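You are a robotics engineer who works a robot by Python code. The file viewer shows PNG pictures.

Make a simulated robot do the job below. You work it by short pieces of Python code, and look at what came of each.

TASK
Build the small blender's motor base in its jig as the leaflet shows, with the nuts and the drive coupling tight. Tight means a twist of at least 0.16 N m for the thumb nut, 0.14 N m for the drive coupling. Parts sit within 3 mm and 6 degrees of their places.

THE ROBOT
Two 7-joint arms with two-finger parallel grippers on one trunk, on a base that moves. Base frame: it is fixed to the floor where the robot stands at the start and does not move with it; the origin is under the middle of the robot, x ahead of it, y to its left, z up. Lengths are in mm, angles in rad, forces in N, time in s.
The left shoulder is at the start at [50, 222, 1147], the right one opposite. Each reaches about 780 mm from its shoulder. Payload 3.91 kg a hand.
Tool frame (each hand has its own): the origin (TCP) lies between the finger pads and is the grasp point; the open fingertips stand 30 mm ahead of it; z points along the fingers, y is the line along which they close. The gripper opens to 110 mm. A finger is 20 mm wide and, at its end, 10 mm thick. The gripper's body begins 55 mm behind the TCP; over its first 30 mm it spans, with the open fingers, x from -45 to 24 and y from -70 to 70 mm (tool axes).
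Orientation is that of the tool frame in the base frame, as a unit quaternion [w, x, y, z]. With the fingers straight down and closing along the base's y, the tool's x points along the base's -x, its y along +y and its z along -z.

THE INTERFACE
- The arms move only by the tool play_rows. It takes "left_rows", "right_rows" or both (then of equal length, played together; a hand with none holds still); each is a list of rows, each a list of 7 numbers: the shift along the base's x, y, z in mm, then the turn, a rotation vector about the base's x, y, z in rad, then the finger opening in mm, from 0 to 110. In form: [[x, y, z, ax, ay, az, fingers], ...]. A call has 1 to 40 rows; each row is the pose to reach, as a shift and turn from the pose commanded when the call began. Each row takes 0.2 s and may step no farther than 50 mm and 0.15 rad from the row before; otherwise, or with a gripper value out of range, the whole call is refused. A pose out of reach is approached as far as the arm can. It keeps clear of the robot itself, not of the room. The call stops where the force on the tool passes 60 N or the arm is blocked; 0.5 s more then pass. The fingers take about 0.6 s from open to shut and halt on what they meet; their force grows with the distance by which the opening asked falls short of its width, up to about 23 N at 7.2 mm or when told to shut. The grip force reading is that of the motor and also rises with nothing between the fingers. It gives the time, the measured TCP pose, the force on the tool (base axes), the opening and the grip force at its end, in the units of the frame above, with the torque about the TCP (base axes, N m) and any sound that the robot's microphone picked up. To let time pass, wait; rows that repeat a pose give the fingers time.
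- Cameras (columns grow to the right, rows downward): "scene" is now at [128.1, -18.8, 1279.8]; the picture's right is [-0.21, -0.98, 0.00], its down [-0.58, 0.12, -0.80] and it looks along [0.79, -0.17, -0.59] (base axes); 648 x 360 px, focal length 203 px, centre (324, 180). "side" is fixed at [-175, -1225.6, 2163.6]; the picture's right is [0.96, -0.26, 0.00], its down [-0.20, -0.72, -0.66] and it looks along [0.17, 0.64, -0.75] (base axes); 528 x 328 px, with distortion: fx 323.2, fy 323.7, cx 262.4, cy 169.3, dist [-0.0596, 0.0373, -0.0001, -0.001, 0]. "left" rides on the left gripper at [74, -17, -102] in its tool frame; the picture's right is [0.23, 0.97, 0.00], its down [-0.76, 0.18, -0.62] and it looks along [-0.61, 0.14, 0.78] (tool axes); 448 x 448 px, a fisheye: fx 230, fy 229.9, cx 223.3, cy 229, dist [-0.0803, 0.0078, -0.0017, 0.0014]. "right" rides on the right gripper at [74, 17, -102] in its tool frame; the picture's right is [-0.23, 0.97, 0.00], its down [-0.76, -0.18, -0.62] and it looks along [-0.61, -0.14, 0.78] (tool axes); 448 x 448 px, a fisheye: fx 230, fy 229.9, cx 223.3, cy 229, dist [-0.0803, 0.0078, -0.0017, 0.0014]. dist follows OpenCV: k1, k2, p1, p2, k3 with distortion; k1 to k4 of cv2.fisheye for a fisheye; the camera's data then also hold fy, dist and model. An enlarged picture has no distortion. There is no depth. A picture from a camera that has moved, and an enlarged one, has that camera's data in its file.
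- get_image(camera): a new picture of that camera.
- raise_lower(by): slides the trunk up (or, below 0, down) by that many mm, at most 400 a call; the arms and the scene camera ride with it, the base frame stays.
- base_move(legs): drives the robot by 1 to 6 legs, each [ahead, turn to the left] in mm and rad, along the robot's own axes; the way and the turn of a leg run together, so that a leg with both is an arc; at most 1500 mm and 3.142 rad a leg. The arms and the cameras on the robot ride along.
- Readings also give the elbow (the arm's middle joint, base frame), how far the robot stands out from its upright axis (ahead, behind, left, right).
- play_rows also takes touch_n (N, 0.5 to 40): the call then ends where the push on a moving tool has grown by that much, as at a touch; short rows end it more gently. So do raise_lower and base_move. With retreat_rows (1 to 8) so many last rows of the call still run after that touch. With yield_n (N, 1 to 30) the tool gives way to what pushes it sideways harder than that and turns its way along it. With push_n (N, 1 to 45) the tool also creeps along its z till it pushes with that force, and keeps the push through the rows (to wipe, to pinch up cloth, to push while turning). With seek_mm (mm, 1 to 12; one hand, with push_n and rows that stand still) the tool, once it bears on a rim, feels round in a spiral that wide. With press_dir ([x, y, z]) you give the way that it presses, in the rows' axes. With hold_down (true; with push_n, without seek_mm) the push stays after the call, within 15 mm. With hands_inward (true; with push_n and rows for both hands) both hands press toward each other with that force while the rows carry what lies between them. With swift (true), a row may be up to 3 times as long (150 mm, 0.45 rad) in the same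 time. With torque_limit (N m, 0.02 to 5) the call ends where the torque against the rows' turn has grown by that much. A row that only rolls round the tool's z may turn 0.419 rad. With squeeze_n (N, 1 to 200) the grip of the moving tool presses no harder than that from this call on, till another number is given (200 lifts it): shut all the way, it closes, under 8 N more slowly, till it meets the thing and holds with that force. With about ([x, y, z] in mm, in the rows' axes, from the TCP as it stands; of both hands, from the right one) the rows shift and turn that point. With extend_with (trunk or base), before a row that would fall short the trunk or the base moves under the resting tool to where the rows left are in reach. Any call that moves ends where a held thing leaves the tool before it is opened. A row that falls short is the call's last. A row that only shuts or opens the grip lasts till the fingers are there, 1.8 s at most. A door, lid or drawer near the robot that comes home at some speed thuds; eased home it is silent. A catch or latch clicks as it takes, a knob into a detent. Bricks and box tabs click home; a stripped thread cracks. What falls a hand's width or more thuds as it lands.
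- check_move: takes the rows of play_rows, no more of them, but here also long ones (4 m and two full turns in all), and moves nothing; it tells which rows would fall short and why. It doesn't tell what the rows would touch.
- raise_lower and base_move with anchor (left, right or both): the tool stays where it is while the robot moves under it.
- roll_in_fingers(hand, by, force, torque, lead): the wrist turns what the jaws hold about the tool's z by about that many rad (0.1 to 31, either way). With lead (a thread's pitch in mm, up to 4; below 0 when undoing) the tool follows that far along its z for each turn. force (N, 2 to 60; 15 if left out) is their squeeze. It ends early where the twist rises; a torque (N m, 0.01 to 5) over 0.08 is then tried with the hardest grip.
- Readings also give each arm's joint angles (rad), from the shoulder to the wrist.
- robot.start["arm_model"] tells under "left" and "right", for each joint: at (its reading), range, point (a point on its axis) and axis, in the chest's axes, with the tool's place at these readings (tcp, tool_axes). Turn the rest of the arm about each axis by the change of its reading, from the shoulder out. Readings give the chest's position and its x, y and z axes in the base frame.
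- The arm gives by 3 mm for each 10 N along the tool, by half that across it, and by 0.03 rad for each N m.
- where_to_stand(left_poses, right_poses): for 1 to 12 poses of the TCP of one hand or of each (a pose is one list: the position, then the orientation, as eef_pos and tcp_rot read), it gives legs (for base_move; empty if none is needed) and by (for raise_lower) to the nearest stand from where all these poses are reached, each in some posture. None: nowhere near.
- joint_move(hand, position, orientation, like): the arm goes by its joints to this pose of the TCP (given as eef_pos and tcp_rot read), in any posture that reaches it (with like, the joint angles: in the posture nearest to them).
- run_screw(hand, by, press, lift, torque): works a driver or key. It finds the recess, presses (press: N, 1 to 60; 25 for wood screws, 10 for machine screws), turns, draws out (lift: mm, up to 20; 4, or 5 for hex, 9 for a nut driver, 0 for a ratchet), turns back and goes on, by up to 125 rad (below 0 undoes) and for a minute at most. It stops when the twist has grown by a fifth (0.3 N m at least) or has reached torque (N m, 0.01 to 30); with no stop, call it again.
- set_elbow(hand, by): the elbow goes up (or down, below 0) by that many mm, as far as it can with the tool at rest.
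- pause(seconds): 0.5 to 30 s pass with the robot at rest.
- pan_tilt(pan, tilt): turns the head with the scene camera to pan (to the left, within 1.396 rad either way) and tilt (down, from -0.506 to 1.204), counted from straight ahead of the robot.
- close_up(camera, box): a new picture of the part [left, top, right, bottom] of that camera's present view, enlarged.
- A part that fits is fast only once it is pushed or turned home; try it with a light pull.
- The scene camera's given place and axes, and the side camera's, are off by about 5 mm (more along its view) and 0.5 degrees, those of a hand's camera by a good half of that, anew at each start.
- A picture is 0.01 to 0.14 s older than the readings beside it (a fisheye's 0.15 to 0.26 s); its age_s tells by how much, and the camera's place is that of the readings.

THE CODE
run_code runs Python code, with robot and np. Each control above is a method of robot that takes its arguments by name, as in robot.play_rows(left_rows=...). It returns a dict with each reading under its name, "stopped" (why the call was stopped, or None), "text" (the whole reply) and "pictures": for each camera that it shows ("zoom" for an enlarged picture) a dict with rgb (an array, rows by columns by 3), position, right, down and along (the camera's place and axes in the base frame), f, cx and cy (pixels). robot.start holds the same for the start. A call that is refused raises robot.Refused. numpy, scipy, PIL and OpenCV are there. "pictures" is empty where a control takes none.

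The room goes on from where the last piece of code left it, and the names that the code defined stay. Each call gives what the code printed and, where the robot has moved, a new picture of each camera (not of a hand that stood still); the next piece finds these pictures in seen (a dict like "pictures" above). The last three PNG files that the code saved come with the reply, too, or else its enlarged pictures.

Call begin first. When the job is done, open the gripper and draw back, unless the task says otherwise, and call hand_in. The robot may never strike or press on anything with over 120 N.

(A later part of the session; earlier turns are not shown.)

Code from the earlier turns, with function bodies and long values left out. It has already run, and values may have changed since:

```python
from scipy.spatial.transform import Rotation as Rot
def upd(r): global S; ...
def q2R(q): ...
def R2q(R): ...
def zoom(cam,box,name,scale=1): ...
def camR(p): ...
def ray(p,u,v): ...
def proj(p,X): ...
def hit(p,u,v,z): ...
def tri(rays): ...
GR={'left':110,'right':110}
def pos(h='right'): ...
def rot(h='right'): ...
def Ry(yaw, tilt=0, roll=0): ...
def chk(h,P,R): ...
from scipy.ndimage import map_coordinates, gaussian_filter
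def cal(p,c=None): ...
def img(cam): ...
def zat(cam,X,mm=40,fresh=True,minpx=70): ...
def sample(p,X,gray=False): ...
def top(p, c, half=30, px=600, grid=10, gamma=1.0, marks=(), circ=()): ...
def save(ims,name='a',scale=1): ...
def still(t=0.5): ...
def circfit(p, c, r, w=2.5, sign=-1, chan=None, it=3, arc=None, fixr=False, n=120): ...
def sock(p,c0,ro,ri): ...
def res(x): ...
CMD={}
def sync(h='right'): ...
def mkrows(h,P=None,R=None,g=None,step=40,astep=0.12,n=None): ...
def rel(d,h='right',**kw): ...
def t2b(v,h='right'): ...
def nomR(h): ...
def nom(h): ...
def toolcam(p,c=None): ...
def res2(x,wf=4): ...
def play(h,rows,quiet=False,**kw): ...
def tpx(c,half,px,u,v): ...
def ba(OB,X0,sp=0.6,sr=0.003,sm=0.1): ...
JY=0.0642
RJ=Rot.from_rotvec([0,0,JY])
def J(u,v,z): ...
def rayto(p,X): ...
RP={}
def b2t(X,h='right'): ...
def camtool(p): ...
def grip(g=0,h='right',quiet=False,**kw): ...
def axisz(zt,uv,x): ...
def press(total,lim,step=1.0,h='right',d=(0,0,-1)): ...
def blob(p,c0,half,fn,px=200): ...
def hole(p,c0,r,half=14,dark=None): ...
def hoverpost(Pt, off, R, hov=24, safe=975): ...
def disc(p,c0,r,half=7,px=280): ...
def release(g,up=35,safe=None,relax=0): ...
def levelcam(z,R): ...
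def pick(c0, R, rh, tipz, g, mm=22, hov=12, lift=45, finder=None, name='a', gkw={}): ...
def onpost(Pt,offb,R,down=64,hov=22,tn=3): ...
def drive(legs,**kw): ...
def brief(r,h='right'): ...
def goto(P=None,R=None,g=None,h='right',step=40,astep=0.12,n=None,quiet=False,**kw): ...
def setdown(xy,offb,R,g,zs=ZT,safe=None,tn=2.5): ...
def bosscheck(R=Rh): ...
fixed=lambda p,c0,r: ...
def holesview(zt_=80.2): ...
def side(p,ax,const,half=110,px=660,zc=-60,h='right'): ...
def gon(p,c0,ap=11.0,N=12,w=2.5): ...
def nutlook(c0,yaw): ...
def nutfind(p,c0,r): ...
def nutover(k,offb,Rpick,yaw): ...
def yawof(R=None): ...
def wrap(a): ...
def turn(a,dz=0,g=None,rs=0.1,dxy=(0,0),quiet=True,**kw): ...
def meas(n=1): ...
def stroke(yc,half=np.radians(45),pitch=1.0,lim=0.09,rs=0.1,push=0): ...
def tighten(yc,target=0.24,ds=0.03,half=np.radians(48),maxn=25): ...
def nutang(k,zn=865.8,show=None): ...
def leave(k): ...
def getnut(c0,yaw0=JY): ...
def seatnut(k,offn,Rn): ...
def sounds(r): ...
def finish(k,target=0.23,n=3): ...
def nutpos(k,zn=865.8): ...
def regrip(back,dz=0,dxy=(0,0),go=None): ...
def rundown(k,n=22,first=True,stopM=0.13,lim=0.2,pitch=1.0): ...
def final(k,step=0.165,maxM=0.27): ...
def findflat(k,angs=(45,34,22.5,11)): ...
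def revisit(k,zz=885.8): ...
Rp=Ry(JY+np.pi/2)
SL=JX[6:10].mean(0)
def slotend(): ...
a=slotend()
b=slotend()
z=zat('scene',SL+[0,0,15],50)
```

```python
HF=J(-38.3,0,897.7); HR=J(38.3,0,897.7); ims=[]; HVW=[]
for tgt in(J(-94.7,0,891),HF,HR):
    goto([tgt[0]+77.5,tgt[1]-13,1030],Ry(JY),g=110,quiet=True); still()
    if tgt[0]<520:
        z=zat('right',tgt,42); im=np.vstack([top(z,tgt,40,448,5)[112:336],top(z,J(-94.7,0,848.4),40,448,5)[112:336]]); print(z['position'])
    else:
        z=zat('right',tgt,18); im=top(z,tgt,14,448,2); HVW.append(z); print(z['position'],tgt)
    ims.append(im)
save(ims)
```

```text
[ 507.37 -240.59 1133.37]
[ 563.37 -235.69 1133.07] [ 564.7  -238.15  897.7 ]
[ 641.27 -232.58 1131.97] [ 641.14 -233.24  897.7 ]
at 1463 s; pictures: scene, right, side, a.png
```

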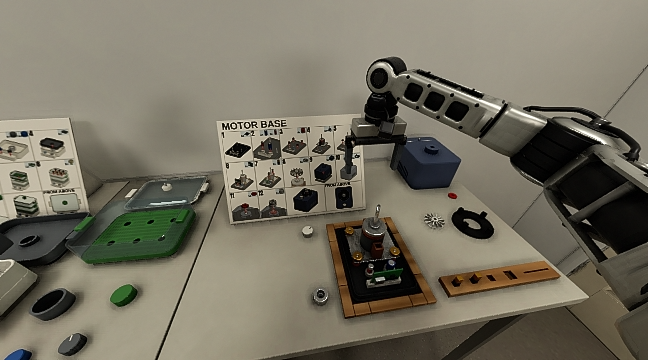

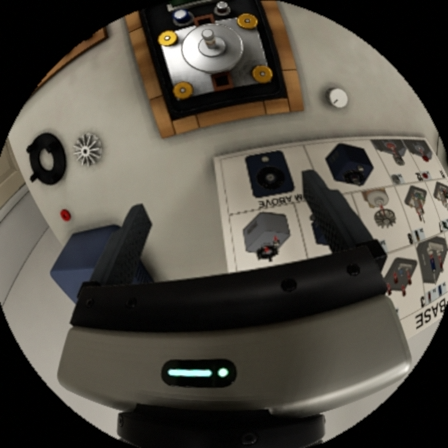

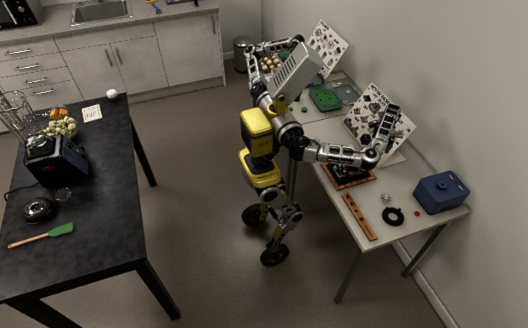

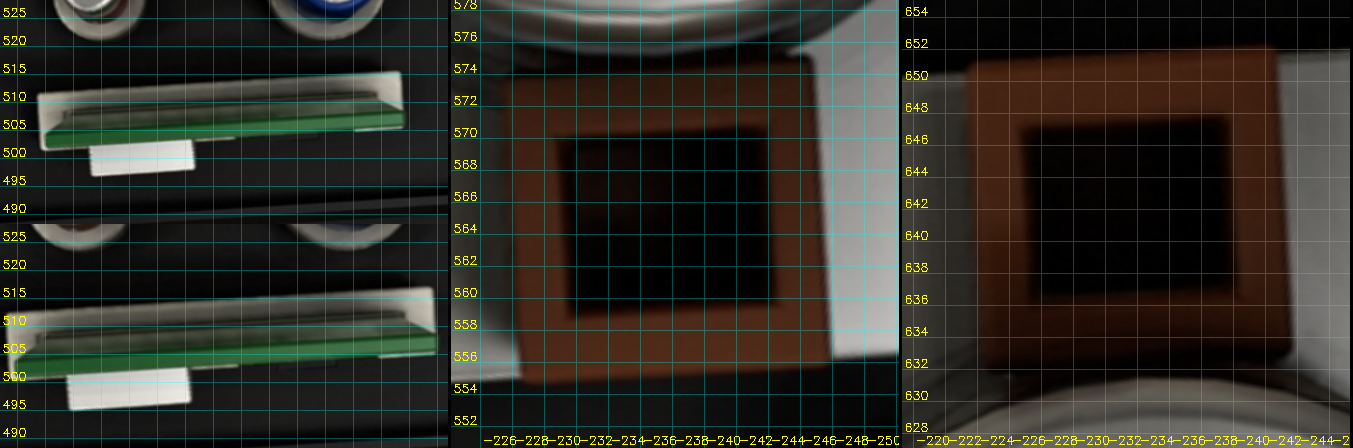

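```python
goto([600,-300,1040],Ry(0.9),g=18,quiet=True); goto([SL[0],SL[1],1040],Rp,quiet=True); goto([SL[0]-1,SL[1],928],step=12,touch_n=3,quiet=True)
r=goto([SL[0]-1,SL[1],909],step=3,touch_n=3)
rel([1.2,0,0],quiet=True)
r=grip(0,squeeze_n=6); r=still(); brief(r)
def slotview():
    z=zat('right',SL+[0,-25,15],26); zt=toolcam(z['raw']); zs=pos()[2]-848.4
    return [top(zt,[30,0,zs],12,300,2),top(zt,[30,0,pos()[2]-891],12,300,2)]
a=slotview()
play('right',[[0,0,0,0,0,0,g] for g in(2,3,4,6,8,12,16)],squeeze_n=200); still()
b=slotview(); save(a+b)
```

```text
r pos [507.4, -241.2, 909.3] rv [-0.004, -0.002, 1.634] F [0.0, -0.5, 0.8] M [0.02, -0.04, 0.01] op 18.0 gf 0.1
r pos [509.8, -241.5, 910.5] rv [-0.004, -0.002, 1.637] F [-0.6, 0.4, 0.8] M [0.05, 0.02, 0.03] op 2.8 gf 5.6 meanF [0.34, 0.0, -0.08]
r pos [509.8, -241.5, 910.5] rv [-0.004, -0.002, 1.637] F [0.3, 0.7, 0.1] M [0.0, -0.01, -0.02] op 2.8 gf 6.0 meanF [0.09, -0.25, 0.03]
r pos [509.8, -241.5, 910.5] rv [-0.004, -0.002, 1.634] F [-0.5, 0.2, -0.2] M [-0.04, 0.01, -0.02] op 15.5 gf 0.0 meanF [-0.09, -0.01, -0.03]
at 1483 s; pictures: scene, right, side, a.png
```

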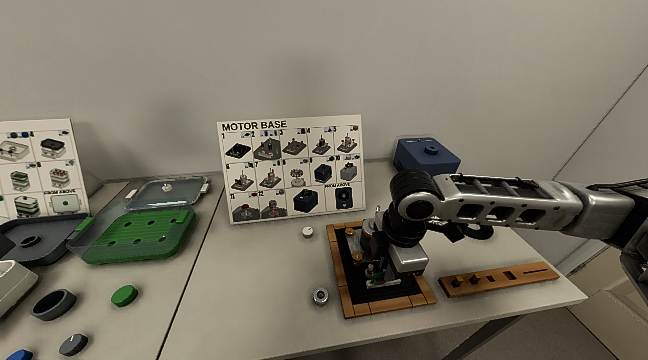

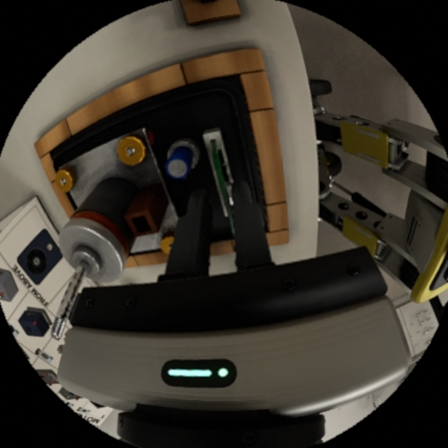

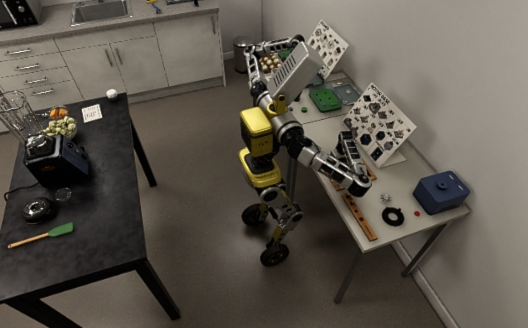

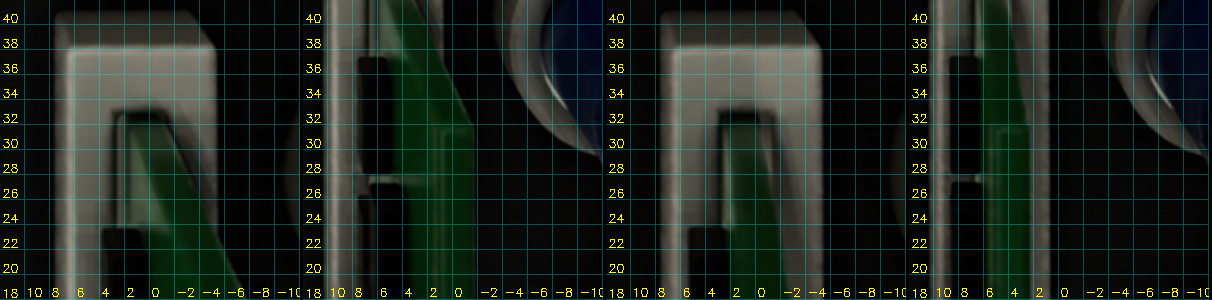

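```python
rel([0,0,35],step=10,quiet=True); goto([*CMD['right'][0][:2],1020],quiet=True)
def rect(p,c0,a,b,yaw,chan=(1,1,-1),sign=-1,w=2.0,sides=(0,1,2,3)):
    # centre of a level a x b rectangle (a along yaw) from its edges
    c=np.array(c0,float); U=np.array([np.cos(yaw),np.sin(yaw),0]); W=np.array([-np.sin(yaw),np.cos(yaw),0]); out={}
    for it in range(2):
        for s_,(n,t,hn,ht) in enumerate([(U,W,a/2,b/2),(-U,W,a/2,b/2),(W,U,b/2,a/2),(-W,U,b/2,a/2)]):
            d=hn+np.arange(-w,w,0.05); tt=np.linspace(-ht+1.8,ht-1.8,30)
            X=c+d[None,:,None]*n+tt[:,None,None]*t; v=np.log(np.clip(sample(p,X)@np.array(chan,float),0,None).mean(0)+8)
            g=gaussian_filter(v,2,order=1,mode='nearest')*sign; out[s_]=d[3+g[3:-3].argmax()]
        e=lambda i,j,h:(out[i]-out[j])/2 if i in sides and j in sides else (out[i]-h if i in sides else h-out[j])
        c=c+U*e(0,1,a/2)+W*e(2,3,b/2); w=1.0
    return c,out[0]+out[1],out[2]+out[3]
def rectmarks(c,a,b,yaw): return [c+Rot.from_rotvec([0,0,yaw]).apply([i*a/2,j*b/2,0]) for i in(-1,1) for j in(-1,1)]
def getbrush(b):
    b=np.array([b[0],b[1],860.]); R=Ry(JY)
    goto([b[0],b[1],1010],R,g=24,quiet=True); goto([b[0]+50,b[1]-10,935],quiet=True); still()
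    z=zat('right',b,14); c,a_,b_=rect(z,b,10,12,JY); print('from above',c,a_,b_); im0=top(z,b,10,300,2,marks=rectmarks(c,10,12,JY))
    goto([c[0]-2.5,c[1],898],step=20,quiet=True); still()
    z=zat('right',c,16); T,Rc=camtool(z); T2=(T+pos())/2; z['position']=z['position']+T2-T
    c2,a_,b_=rect(z,c,10,12,JY,sides=(0,2,3)); print('near',c2,a_,b_,T2); im1=top(z,b,10,300,2,marks=rectmarks(c2,10,12,JY))
    d=np.array([(c[0]+c2[0])/2-2.5,c2[1],880.3])-T2
    if np.hypot(*d[:2])>3: save([im0,im1]); raise Exception('check')
    rel([d[0],d[1],0],quiet=True); r=rel([0,0,d[2]],step=3,touch_n=3)
    if r['stopped']: raise Exception('touch')
    grip(0); rel([0,0,6],step=2,quiet=True); rel([0,0,34],step=8,quiet=True); brief(still())
    z=zat('right',t2b([0,0,32]),20); zt=toolcam(z['raw'])
    save([im0,im1,top(zt,[0,0,20.3],10,300,2,0.7),top(zt,[0,0,56.3],10,300,2,0.5)])
    return zt
zt=getbrush(RP['b1'])
```

```text
from above [ 495.15 -402.3   860.  ] 9.850000000000001 12.350000000000001
near [ 494.34 -403.65  860.  ] 9.400000000000002 11.3 [ 493.91 -401.6   898.71]
r pos [492.1, -404.9, 880.8] rv [0.004, -0.006, 0.064] F [0.3, -0.9, 0.0] M [-0.02, -0.04, 0.05] op 23.4 gf 0.1
r pos [492.4, -405.0, 880.6] rv [0.004, 0.004, 0.064] F [-0.4, 0.2, 0.1] M [0.03, 0.03, -0.01] op 11.1 gf 22.8 meanF [-0.21, 0.0, 0.26]
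r pos [492.5, -403.8, 920.6] rv [0.006, 0.004, 0.062] F [0.0, -0.7, 0.0] M [0.01, 0.01, -0.01] op 11.1 gf 22.6 meanF [-0.12, -0.17, 0.14]
at 1498 s; pictures: scene, right, side, a.png
```

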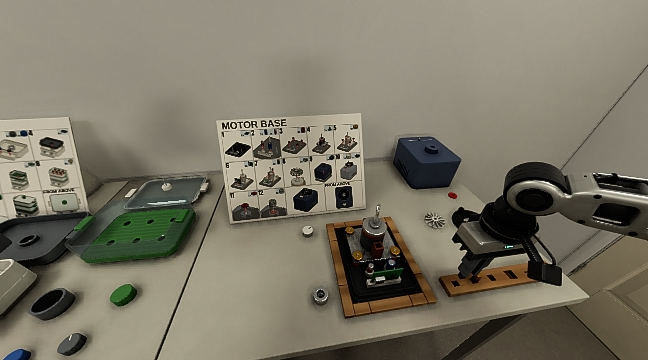

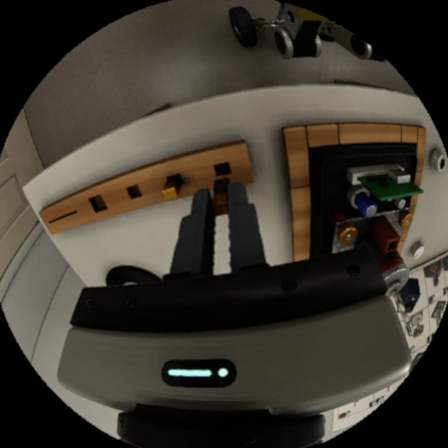

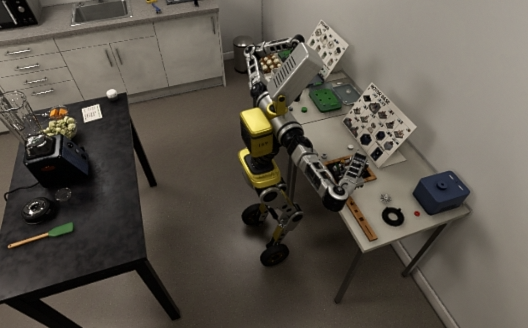

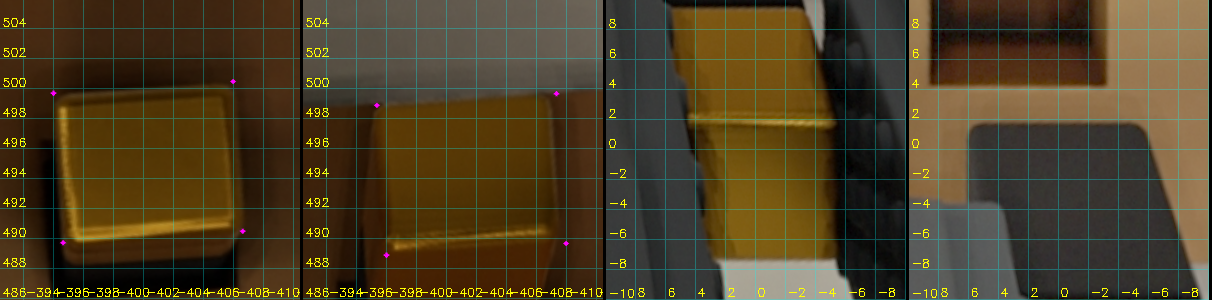

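```python
MCc=np.array([603.2,-235.6,0]); HF=MCc+RJ.apply([-38,0,0])+[0,0,897.7]; HR=MCc+RJ.apply([38,0,0])+[0,0,897.7]
def overholder(H,yaw,xo,hov=16):
    R=Ry(yaw); P=H-R.apply([xo,0,56.3])
    goto([*CMD['right'][0][:2],1060],quiet=True); goto([P[0],P[1],1060],R,quiet=True)
    goto(P+[0,0,hov+12],step=12,touch_n=3,quiet=True); goto(P+[0,0,hov],step=4,touch_n=3,quiet=True); still()
    return holderview(H,xo)
def holderview(H,xo):
    z=zat('right',H,20); T,_=camtool(z); zs=(T[2]+pos()[2])/2-H[2]; zt=toolcam(z['raw']); print('rim at tool z',zs)
    save([z,top(zt,[xo,0,zs],12,448,2,0.6,marks=rectmarks(np.array([xo,0,0]),11.2,13.2,0))]); return zt,zs
zt,zs=overholder(HF,JY,-2.7)
```

```text
rim at tool z 71.31475536775577
at 1507 s; pictures: scene, right, side, a.png
```

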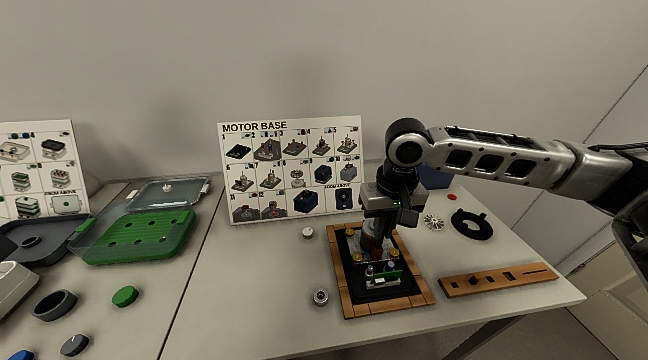

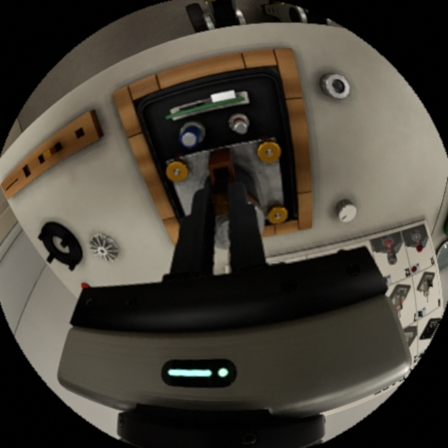

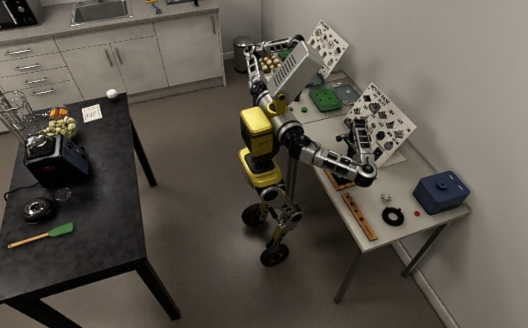

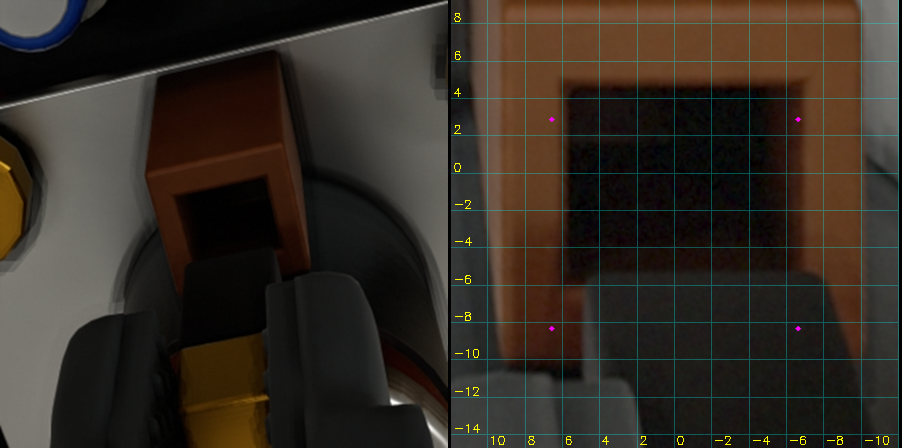

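```python
def tmove(v,**kw): return rel(CMD['right'][1].apply(v),**kw)
tmove([1.6,-0.7,11.5],step=3,touch_n=3); still()
zt,zs=holderview(HF,-2.7)
```

```text
r pos [560.2, -239.6, 957.1] rv [0.002, 0.002, 0.064] F [-0.8, -0.3, 0.3] M [-0.05, 0.0, 0.02] op 11.1 gf 23.4
rim at tool z 60.152556037566114
at 1508 s; pictures: scene, right, side, a.png
```

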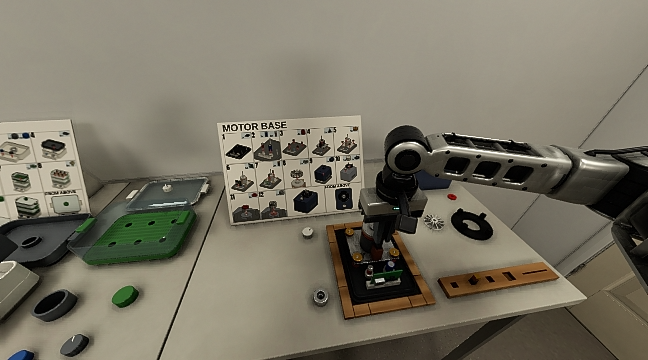

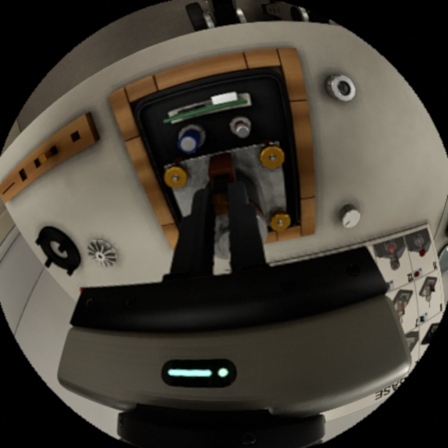

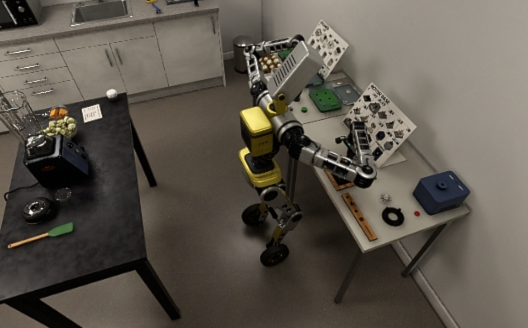

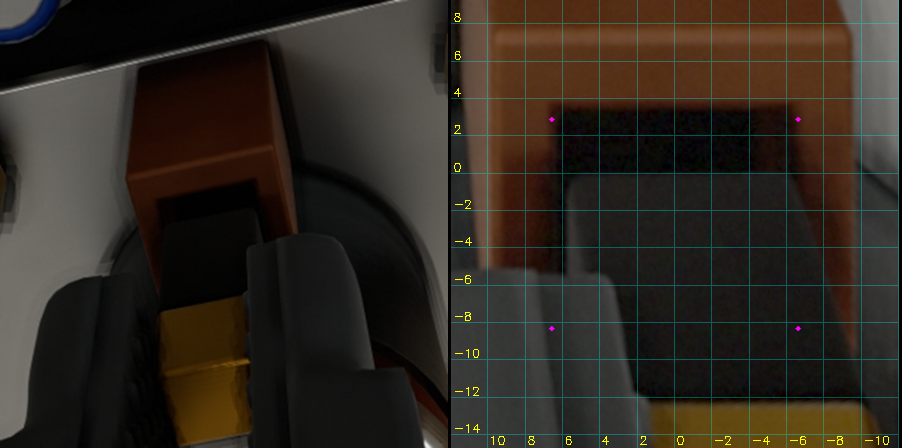

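```python
tmove([0.3,0,0],quiet=True)
r=rel([0,0,-33],step=1.2,touch_n=3); print('bottom',pos()[2]-56.3,'tips',pos()[2]-30)
save([zat('right',t2b([0,0,30]),20),zat('scene',[575,-238,940],60)])
```

```text
r pos [560.7, -239.7, 949.6] rv [0.002, 0.0, 0.064] F [0.3, 0.2, 0.8] M [0.0, 0.0, -0.02] op 11.1 gf 23.2 stopped in row 9 (right hand): the force on the tool changed by as much as was asked
bottom 893.3000000000001 tips 919.6
at 1511 s; pictures: scene, right, side, a.png
```

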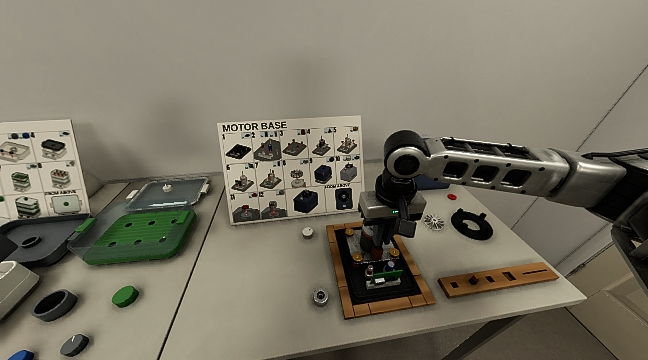

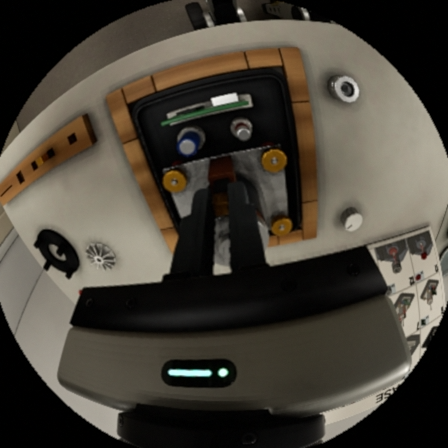

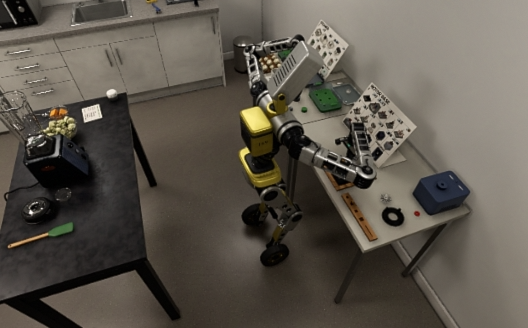

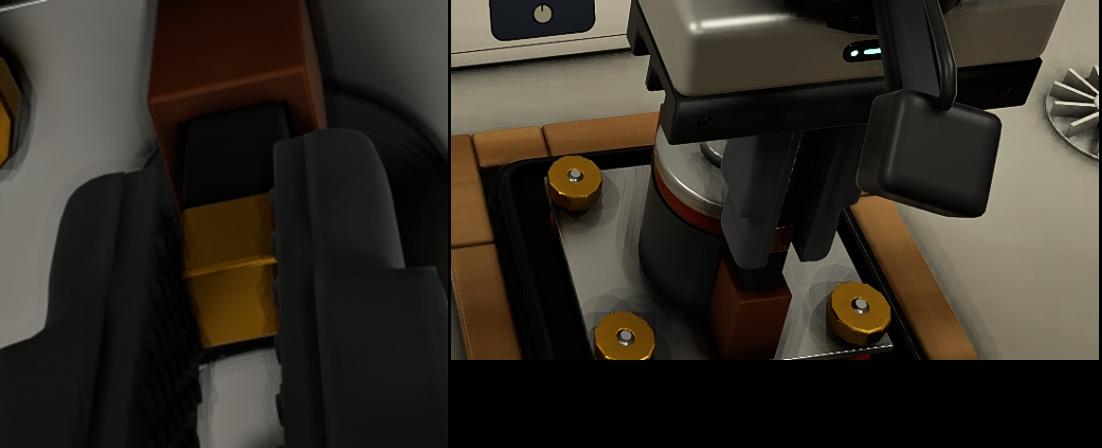

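```python
r=press(4,7); print(r['right_moment'])
zt,zs=holderview(HF,-2.7)
```

```text
[ 560.7 -239.7  949.5] [-0.17 -0.2   1.89] 11.1
[ 560.7 -239.6  949.4] [-0.32 -0.35  4.53] 11.1
[ 561.7 -239.7  948.6] [ 1.03 -0.33  4.89] 11.1
[ 561.1 -239.2  947.5] [ 2.56 -0.37  0.7 ] 11.1
[-0.04, -0.15, 0.04]
rim at tool z 49.21635356868842
at 1514 s; pictures: scene, right, side, a.png
```

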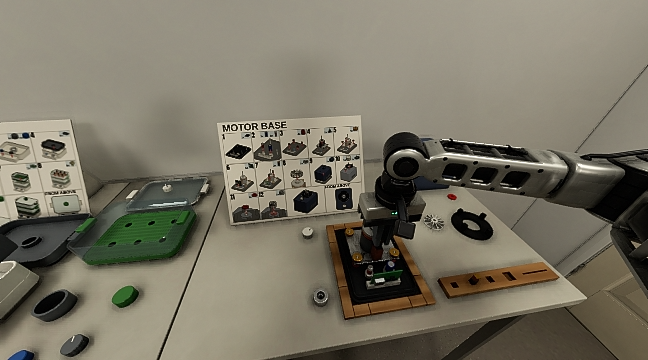

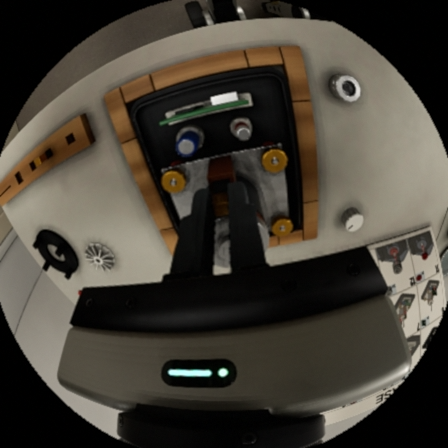

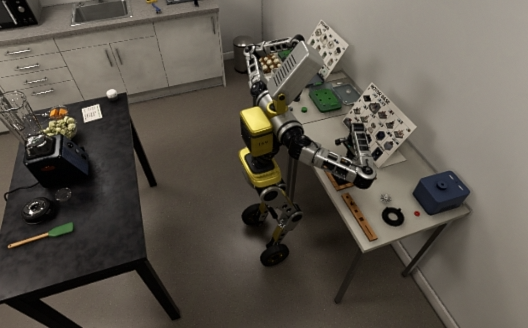

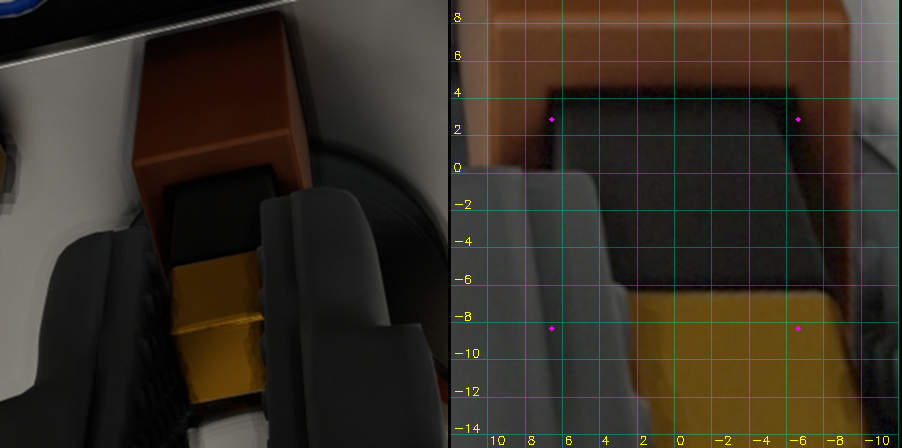

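```python
HF[2]=HR[2]=893.8
rel([0.7,-0.05,0],quiet=True)
r=rel([0,0,-24],step=1.2,touch_n=3); print('bottom',pos()[2]-56.3,'tips',pos()[2]-30)
save([zat('right',t2b([0,0,30]),20),zat('scene',[575,-238,920],60)])
```

```text
r pos [563.4, -240.5, 943.1] rv [0.002, -0.004, 0.064] F [0.2, -0.6, -0.7] M [0.04, -0.04, 0.0] op 11.1 gf 23.1 stopped in row 5 (right hand): the force on the tool changed by as much as was asked
bottom 886.8000000000001 tips 913.1
at 1516 s; pictures: scene, right, side, a.png
```

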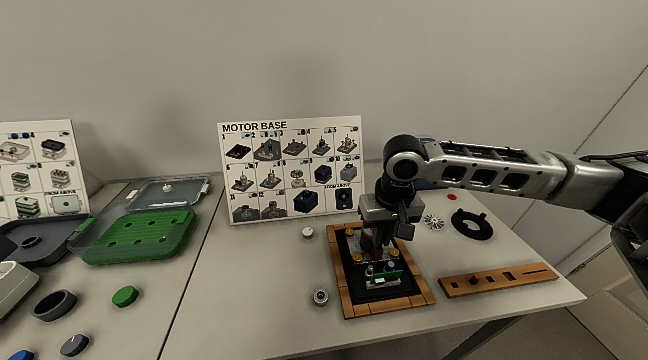

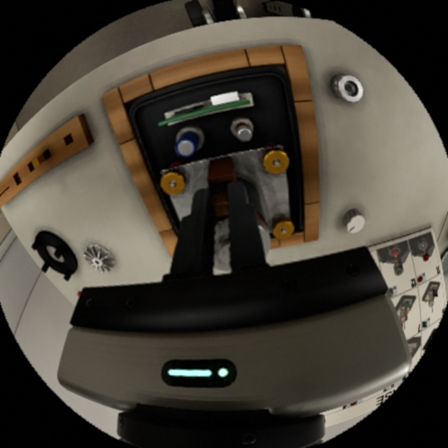

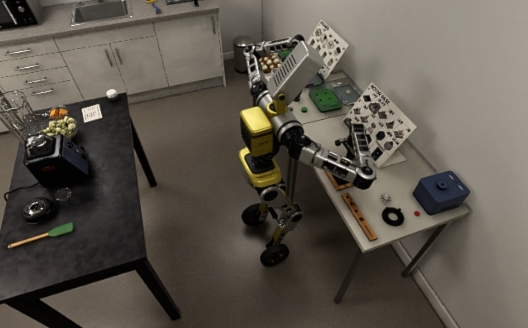

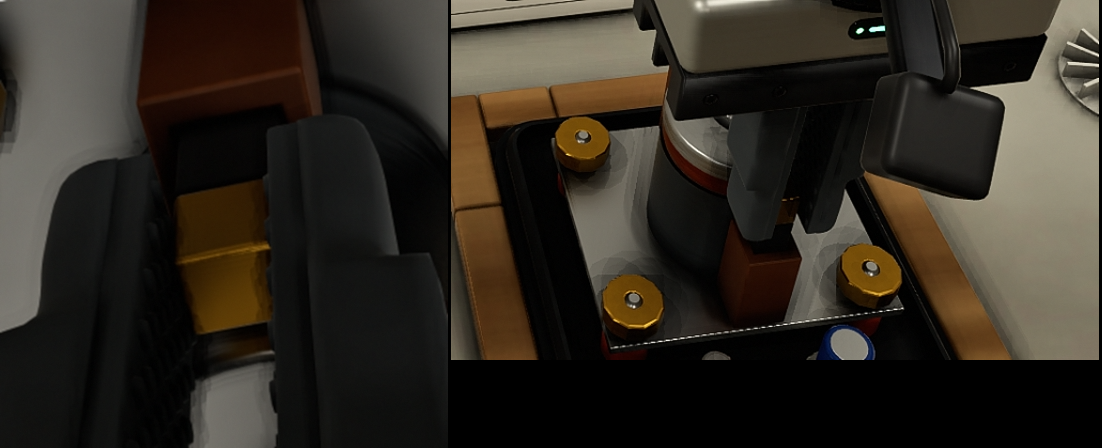

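```python
def press(total,lim,step=1.0,h='right',d=(0,0,-1),zmin=-1e9):
    for i in range(int(np.ceil(total/step))):
        r=play(h,[[*(np.array(d,float)*step),0,0,0,GR[h]]]*3,quiet=True)
        F=np.array(r.get(h+'_mean force',r[h+'_contact_force']))
        print(pos(h),F,r[h+'_moment'],*sounds(r))
        if -F@np.array(d)>lim or r['stopped'] or pos(h)[2]<zmin: break
    return r
r=press(22,14,step=1.2,zmin=925)
save([zat('right',t2b([0,0,30]),20),zat('scene',[575,-238,920],60)])
```

```text
[ 563.5 -240.5  943.4] [ 2.34 -0.4   1.58] [0.0, -0.15, 0.02]
[ 561.9 -238.5  941.7] [ 2.41 -0.12  2.51] [-0.05, -0.13, 0.0]
[ 562.  -239.8  940.3] [ 3.09 -0.29  1.56] [-0.01, -0.11, -0.01]
[ 561.4 -239.5  939.3] [ 2.86 -0.11  1.4 ] [-0.02, -0.16, -0.03]
[ 562.5 -239.1  938.6] [ 2.51 -0.08  2.5 ] [-0.02, -0.17, 0.0]
[ 562.4 -239.1  938.1] [ 2.7  -0.34  3.15] [0.0, -0.13, 0.05]
[ 563.  -238.7  936.8] [ 2.68 -0.64  3.86] [-0.03, -0.15, 0.01]
[ 561.6 -237.8  936.2] [ 2.21 -0.61  5.41] [0.0, -0.15, -0.02]
[ 561.6 -237.7  935.8] [ 2.48 -0.55  6.42] [-0.03, -0.13, -0.01]
[ 562.3 -238.5  934.3] [ 2.56 -0.98  7.14] [-0.01, -0.16, 0.03]
[ 562.8 -240.   933. ] [ 2.51 -0.97  5.9 ] [-0.03, -0.14, -0.01] heard: snap
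[ 562.2 -240.2  931.6] [ 2.1  -0.62  6.49] [-0.04, -0.07, -0.03]
[ 562.1 -240.2  931.5] [ 2.15 -1.1   9.13] [-0.09, -0.15, 0.0]
[ 562.1 -240.2  931.4] [ 1.78 -1.26 11.34] [-0.11, -0.08, -0.01]
[ 562.1 -240.1  931.3] [ 1.5  -1.32 13.06] [-0.11, -0.09, 0.0]
[ 562.  -240.1  931.2] [ 1.16 -2.18 15.7 ] [-0.08, -0.08, -0.03]
at 1527 s; pictures: scene, right, side, a.png
```

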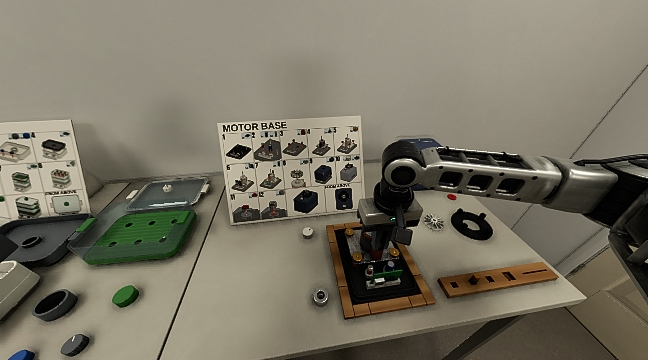

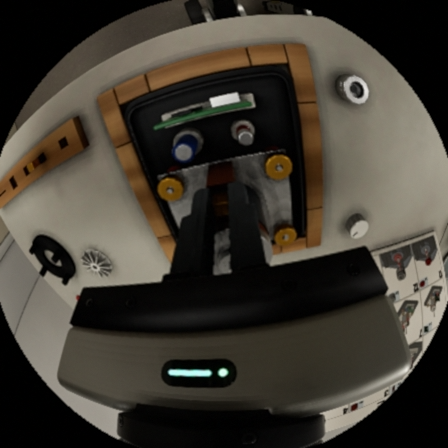

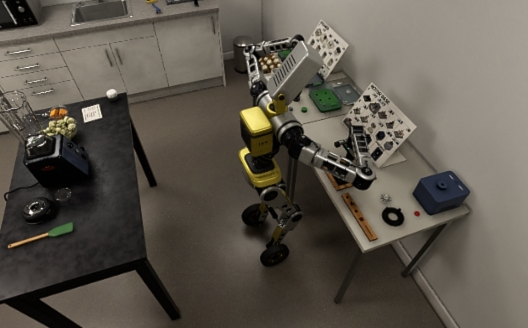

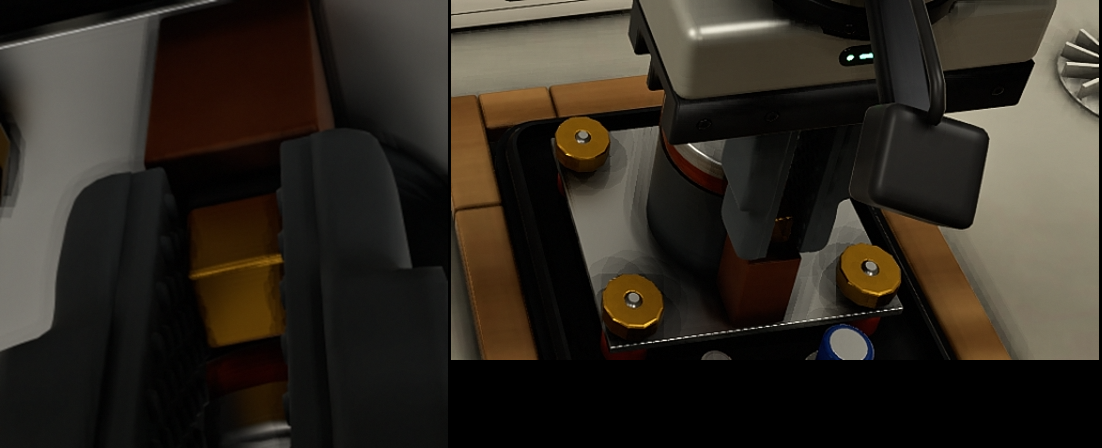

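```python
play('right',[[0,0,5,0,0,0,0]]*3,quiet=True); sync()
release(22,45,1050)
zt=getbrush(RP['b2'])
```

```text
from above [ 497.4  -447.37  860.  ] 9.8 12.250000000000004
near [ 497.94 -449.4   860.  ] 9.55 11.250000000000002 [ 495.4  -447.93  898.46]
r pos [495.5, -449.0, 880.3] rv [0.0, 0.002, 0.064] F [-0.1, 0.1, 0.7] M [0.04, 0.0, 0.0] op 24.0 gf 0.1
r pos [495.0, -448.5, 880.0] rv [0.0, 0.002, 0.064] F [-0.5, -0.5, 0.0] M [0.03, -0.01, -0.02] op 11.1 gf 22.9 meanF [-0.25, -0.12, -0.14]
r pos [495.6, -449.0, 919.9] rv [0.0, 0.002, 0.064] F [-0.2, 0.1, -0.4] M [-0.03, -0.02, -0.02] op 11.1 gf 23.3 meanF [-0.25, -0.06, -0.06]
at 1543 s; pictures: scene, right, side, a.png
```

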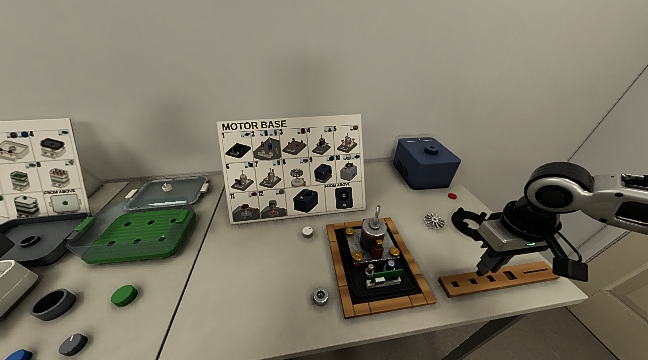

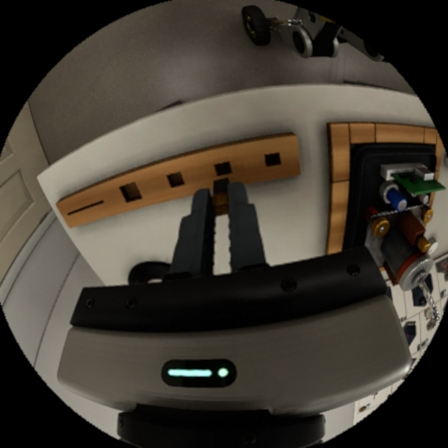

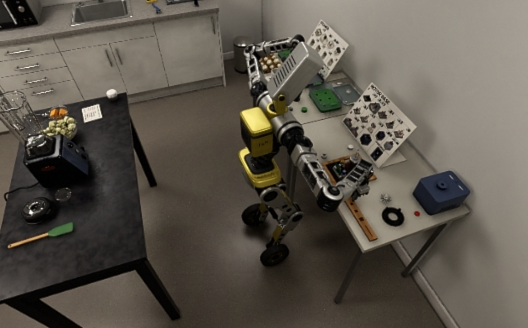

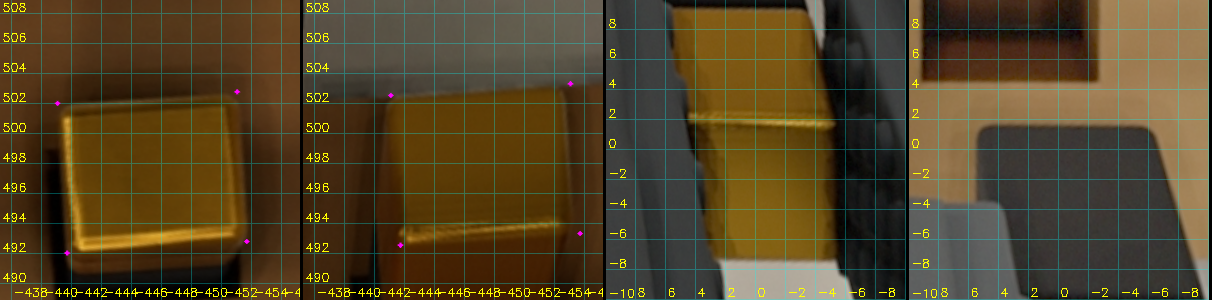

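```python
goto([*CMD['right'][0][:2],1060],quiet=True); goto([600,-350,1060],Ry(1.6),quiet=True)
zt,zs=overholder(HR,JY+np.pi,-2.8,hov=7)
```

```text
rim at tool z 63.06955939312911
at 1558 s; pictures: scene, right, side, a.png
```

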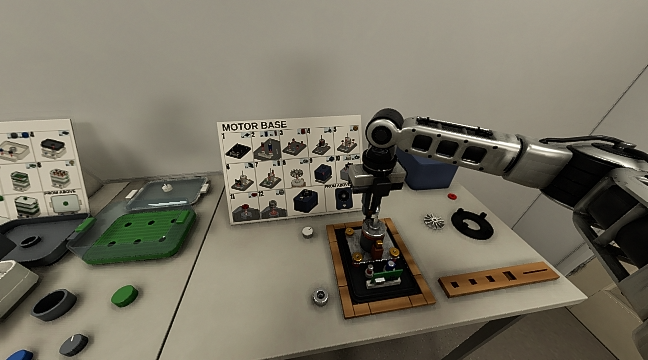

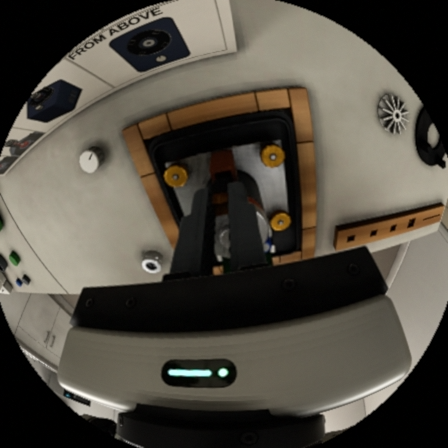

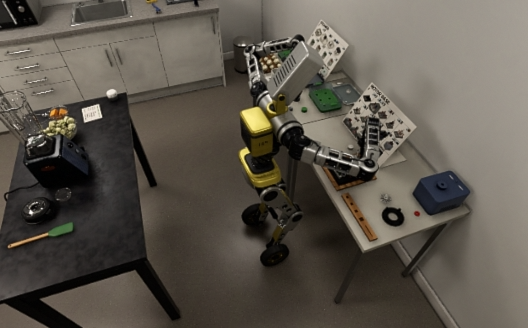

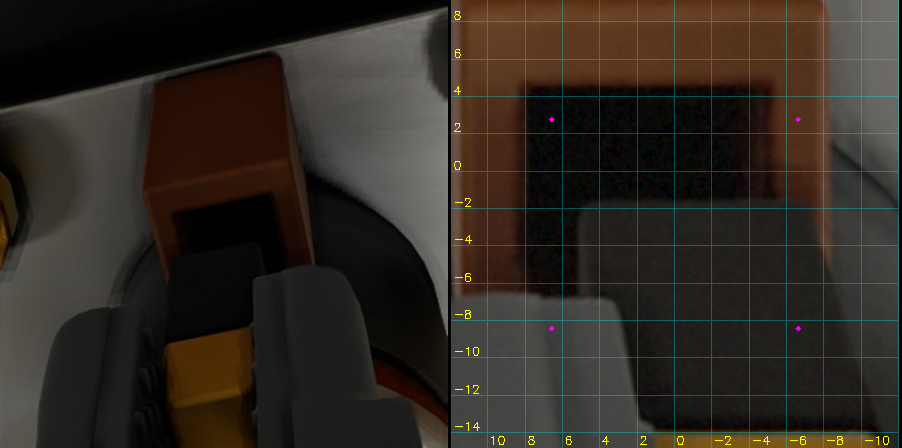

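```python
tmove([1.8,1.6,3.5],n=2,quiet=True); still()
zt,zs=holderview(HR,-2.8)
r=rel([0,0,-25],step=1.2,touch_n=3); print('bottom',pos()[2]-56.3,'tips',pos()[2]-30)
```

```text
rim at tool z 60.087324486011084
r pos [644.5, -234.0, 948.4] rv [0.0, 0.003, -3.076] F [0.0, -0.3, -1.3] M [-0.01, 0.03, 0.0] op 11.1 gf 22.8 stopped in row 7 (right hand): the force on the tool changed by as much as was asked
bottom 892.1 tips 918.4
at 1561 s; pictures: scene, right, side, a.png
```

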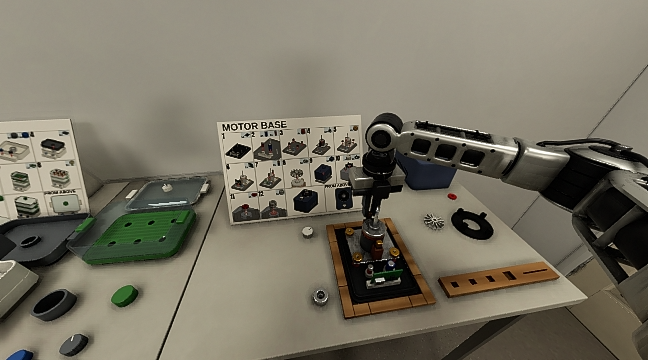

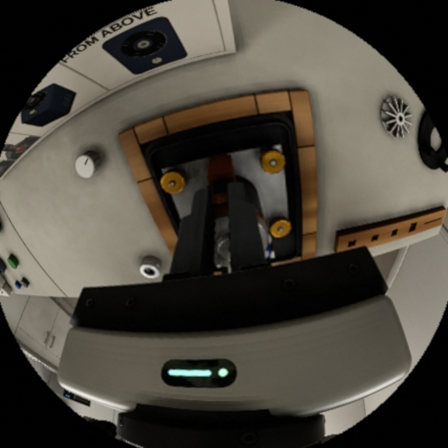

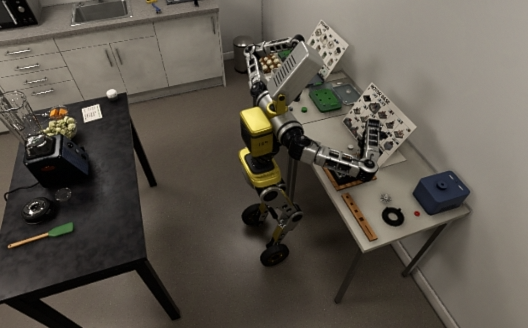

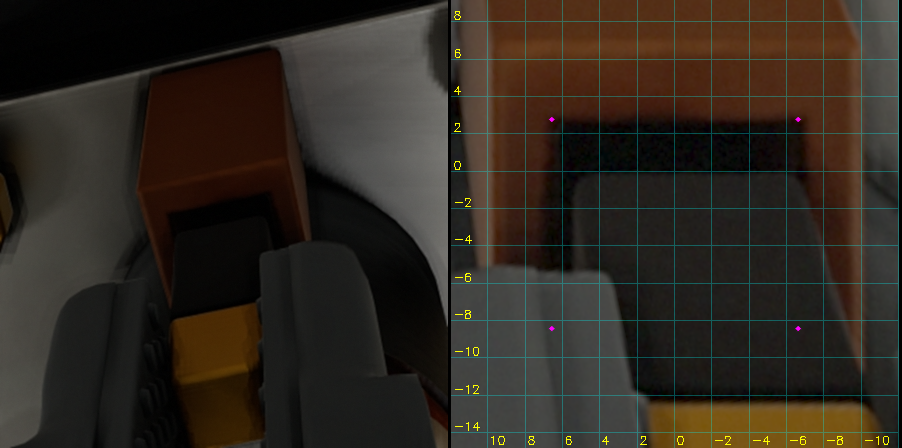

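```python
r=press(5,6)
zt,zs=holderview(HR,-2.8)
```

```text
[ 644.8 -233.9  948. ] [-0.03 -0.27  0.11] [-0.01, 0.02, -0.02]
[ 645.7 -234.5  945.3] [-0.35  0.26 -0.55] [0.02, -0.04, -0.04]
[ 645.  -234.1  944.8] [ 0.25  0.14 -0.63] [-0.03, 0.01, 0.04]
[ 644.7 -234.6  944.7] [-0.74  0.23 -0.13] [0.04, 0.06, -0.02]
[ 645.1 -233.8  944.3] [-1.77  0.74  1.4 ] [0.01, 0.13, -0.02]
rim at tool z 50.489959819868886
at 1565 s; pictures: scene, right, side, a.png
```

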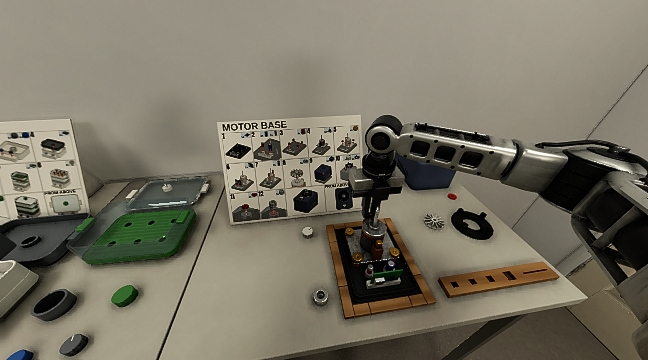

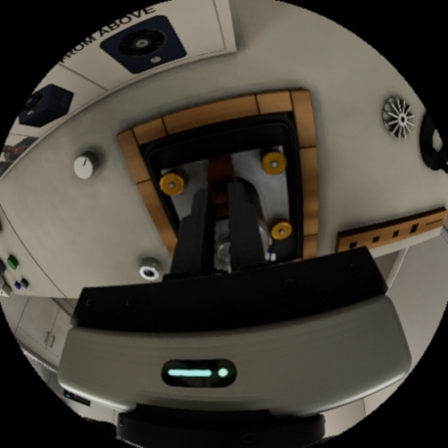

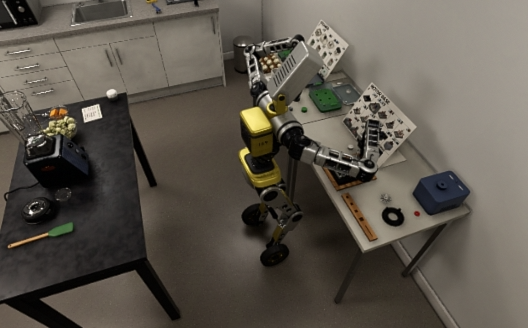

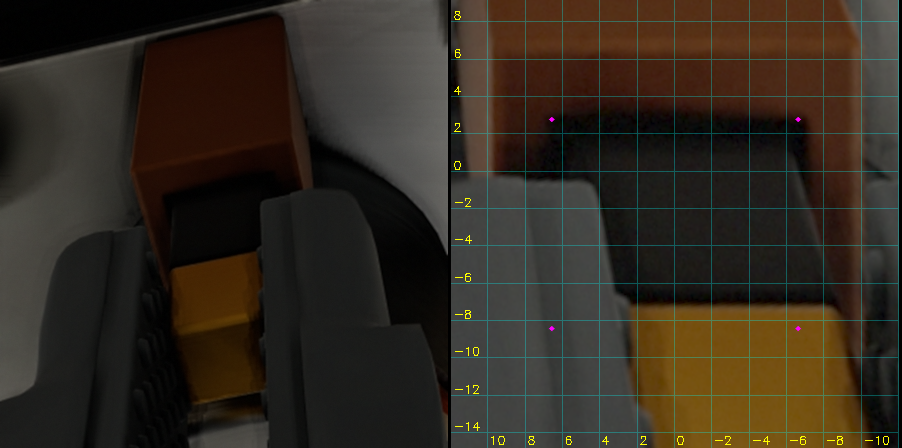

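```python
rel([-0.5,0.15,0],quiet=True)
r=press(22,13,step=1.3,zmin=927)
```

```text
[ 644.  -234.5  943.3] [-0.53  0.35  2.1 ] [-0.03, 0.01, -0.02]
[ 644.1 -234.7  941.8] [-0.02 -0.17  3.08] [-0.04, 0.04, 0.01]
[ 644.1 -235.2  941.7] [0.09 0.24 2.37] [0.04, 0.03, -0.01]
[ 645.1 -234.7  938.9] [-0.11  0.08  1.91] [-0.02, -0.01, -0.04]
[ 645.1 -233.6  936.5] [ 0.09 -0.51  2.27] [0.02, 0.0, 0.0]
[ 645.1 -233.6  936. ] [ 0.26 -0.33  2.99] [-0.04, 0.0, -0.01]
[ 644.1 -233.6  936.3] [-0.38 -0.03  4.83] [-0.03, 0.05, 0.02]
[ 643.6 -234.3  936.3] [-0.65 -0.28  6.62] [-0.05, 0.08, -0.01]
[ 643.6 -234.3  935.9] [-0.86 -0.74  7.62] [-0.03, 0.07, 0.0]
[ 644.7 -233.5  933.8] [-0.07 -0.66  6.28] [-0.04, 0.0, 0.02]
[ 643.8 -233.6  932.5] [-0.14 -0.6   5.76] [-0.04, 0.03, -0.02] heard: snap
[ 645.  -233.8  931.9] [-0.16 -0.52  6.97] [-0.03, 0.03, -0.02]
[ 645.2 -233.8  931.9] [-1.98 -0.61  9.09] [-0.05, 0.1, -0.02]
[ 645.  -233.8  931.8] [-0.85 -1.57 12.83] [-0.11, 0.1, 0.01]
[ 645.  -233.7  931.7] [-0.61 -1.41 14.07] [-0.08, 0.12, 0.02]
at 1576 s; pictures: scene, right, side
```

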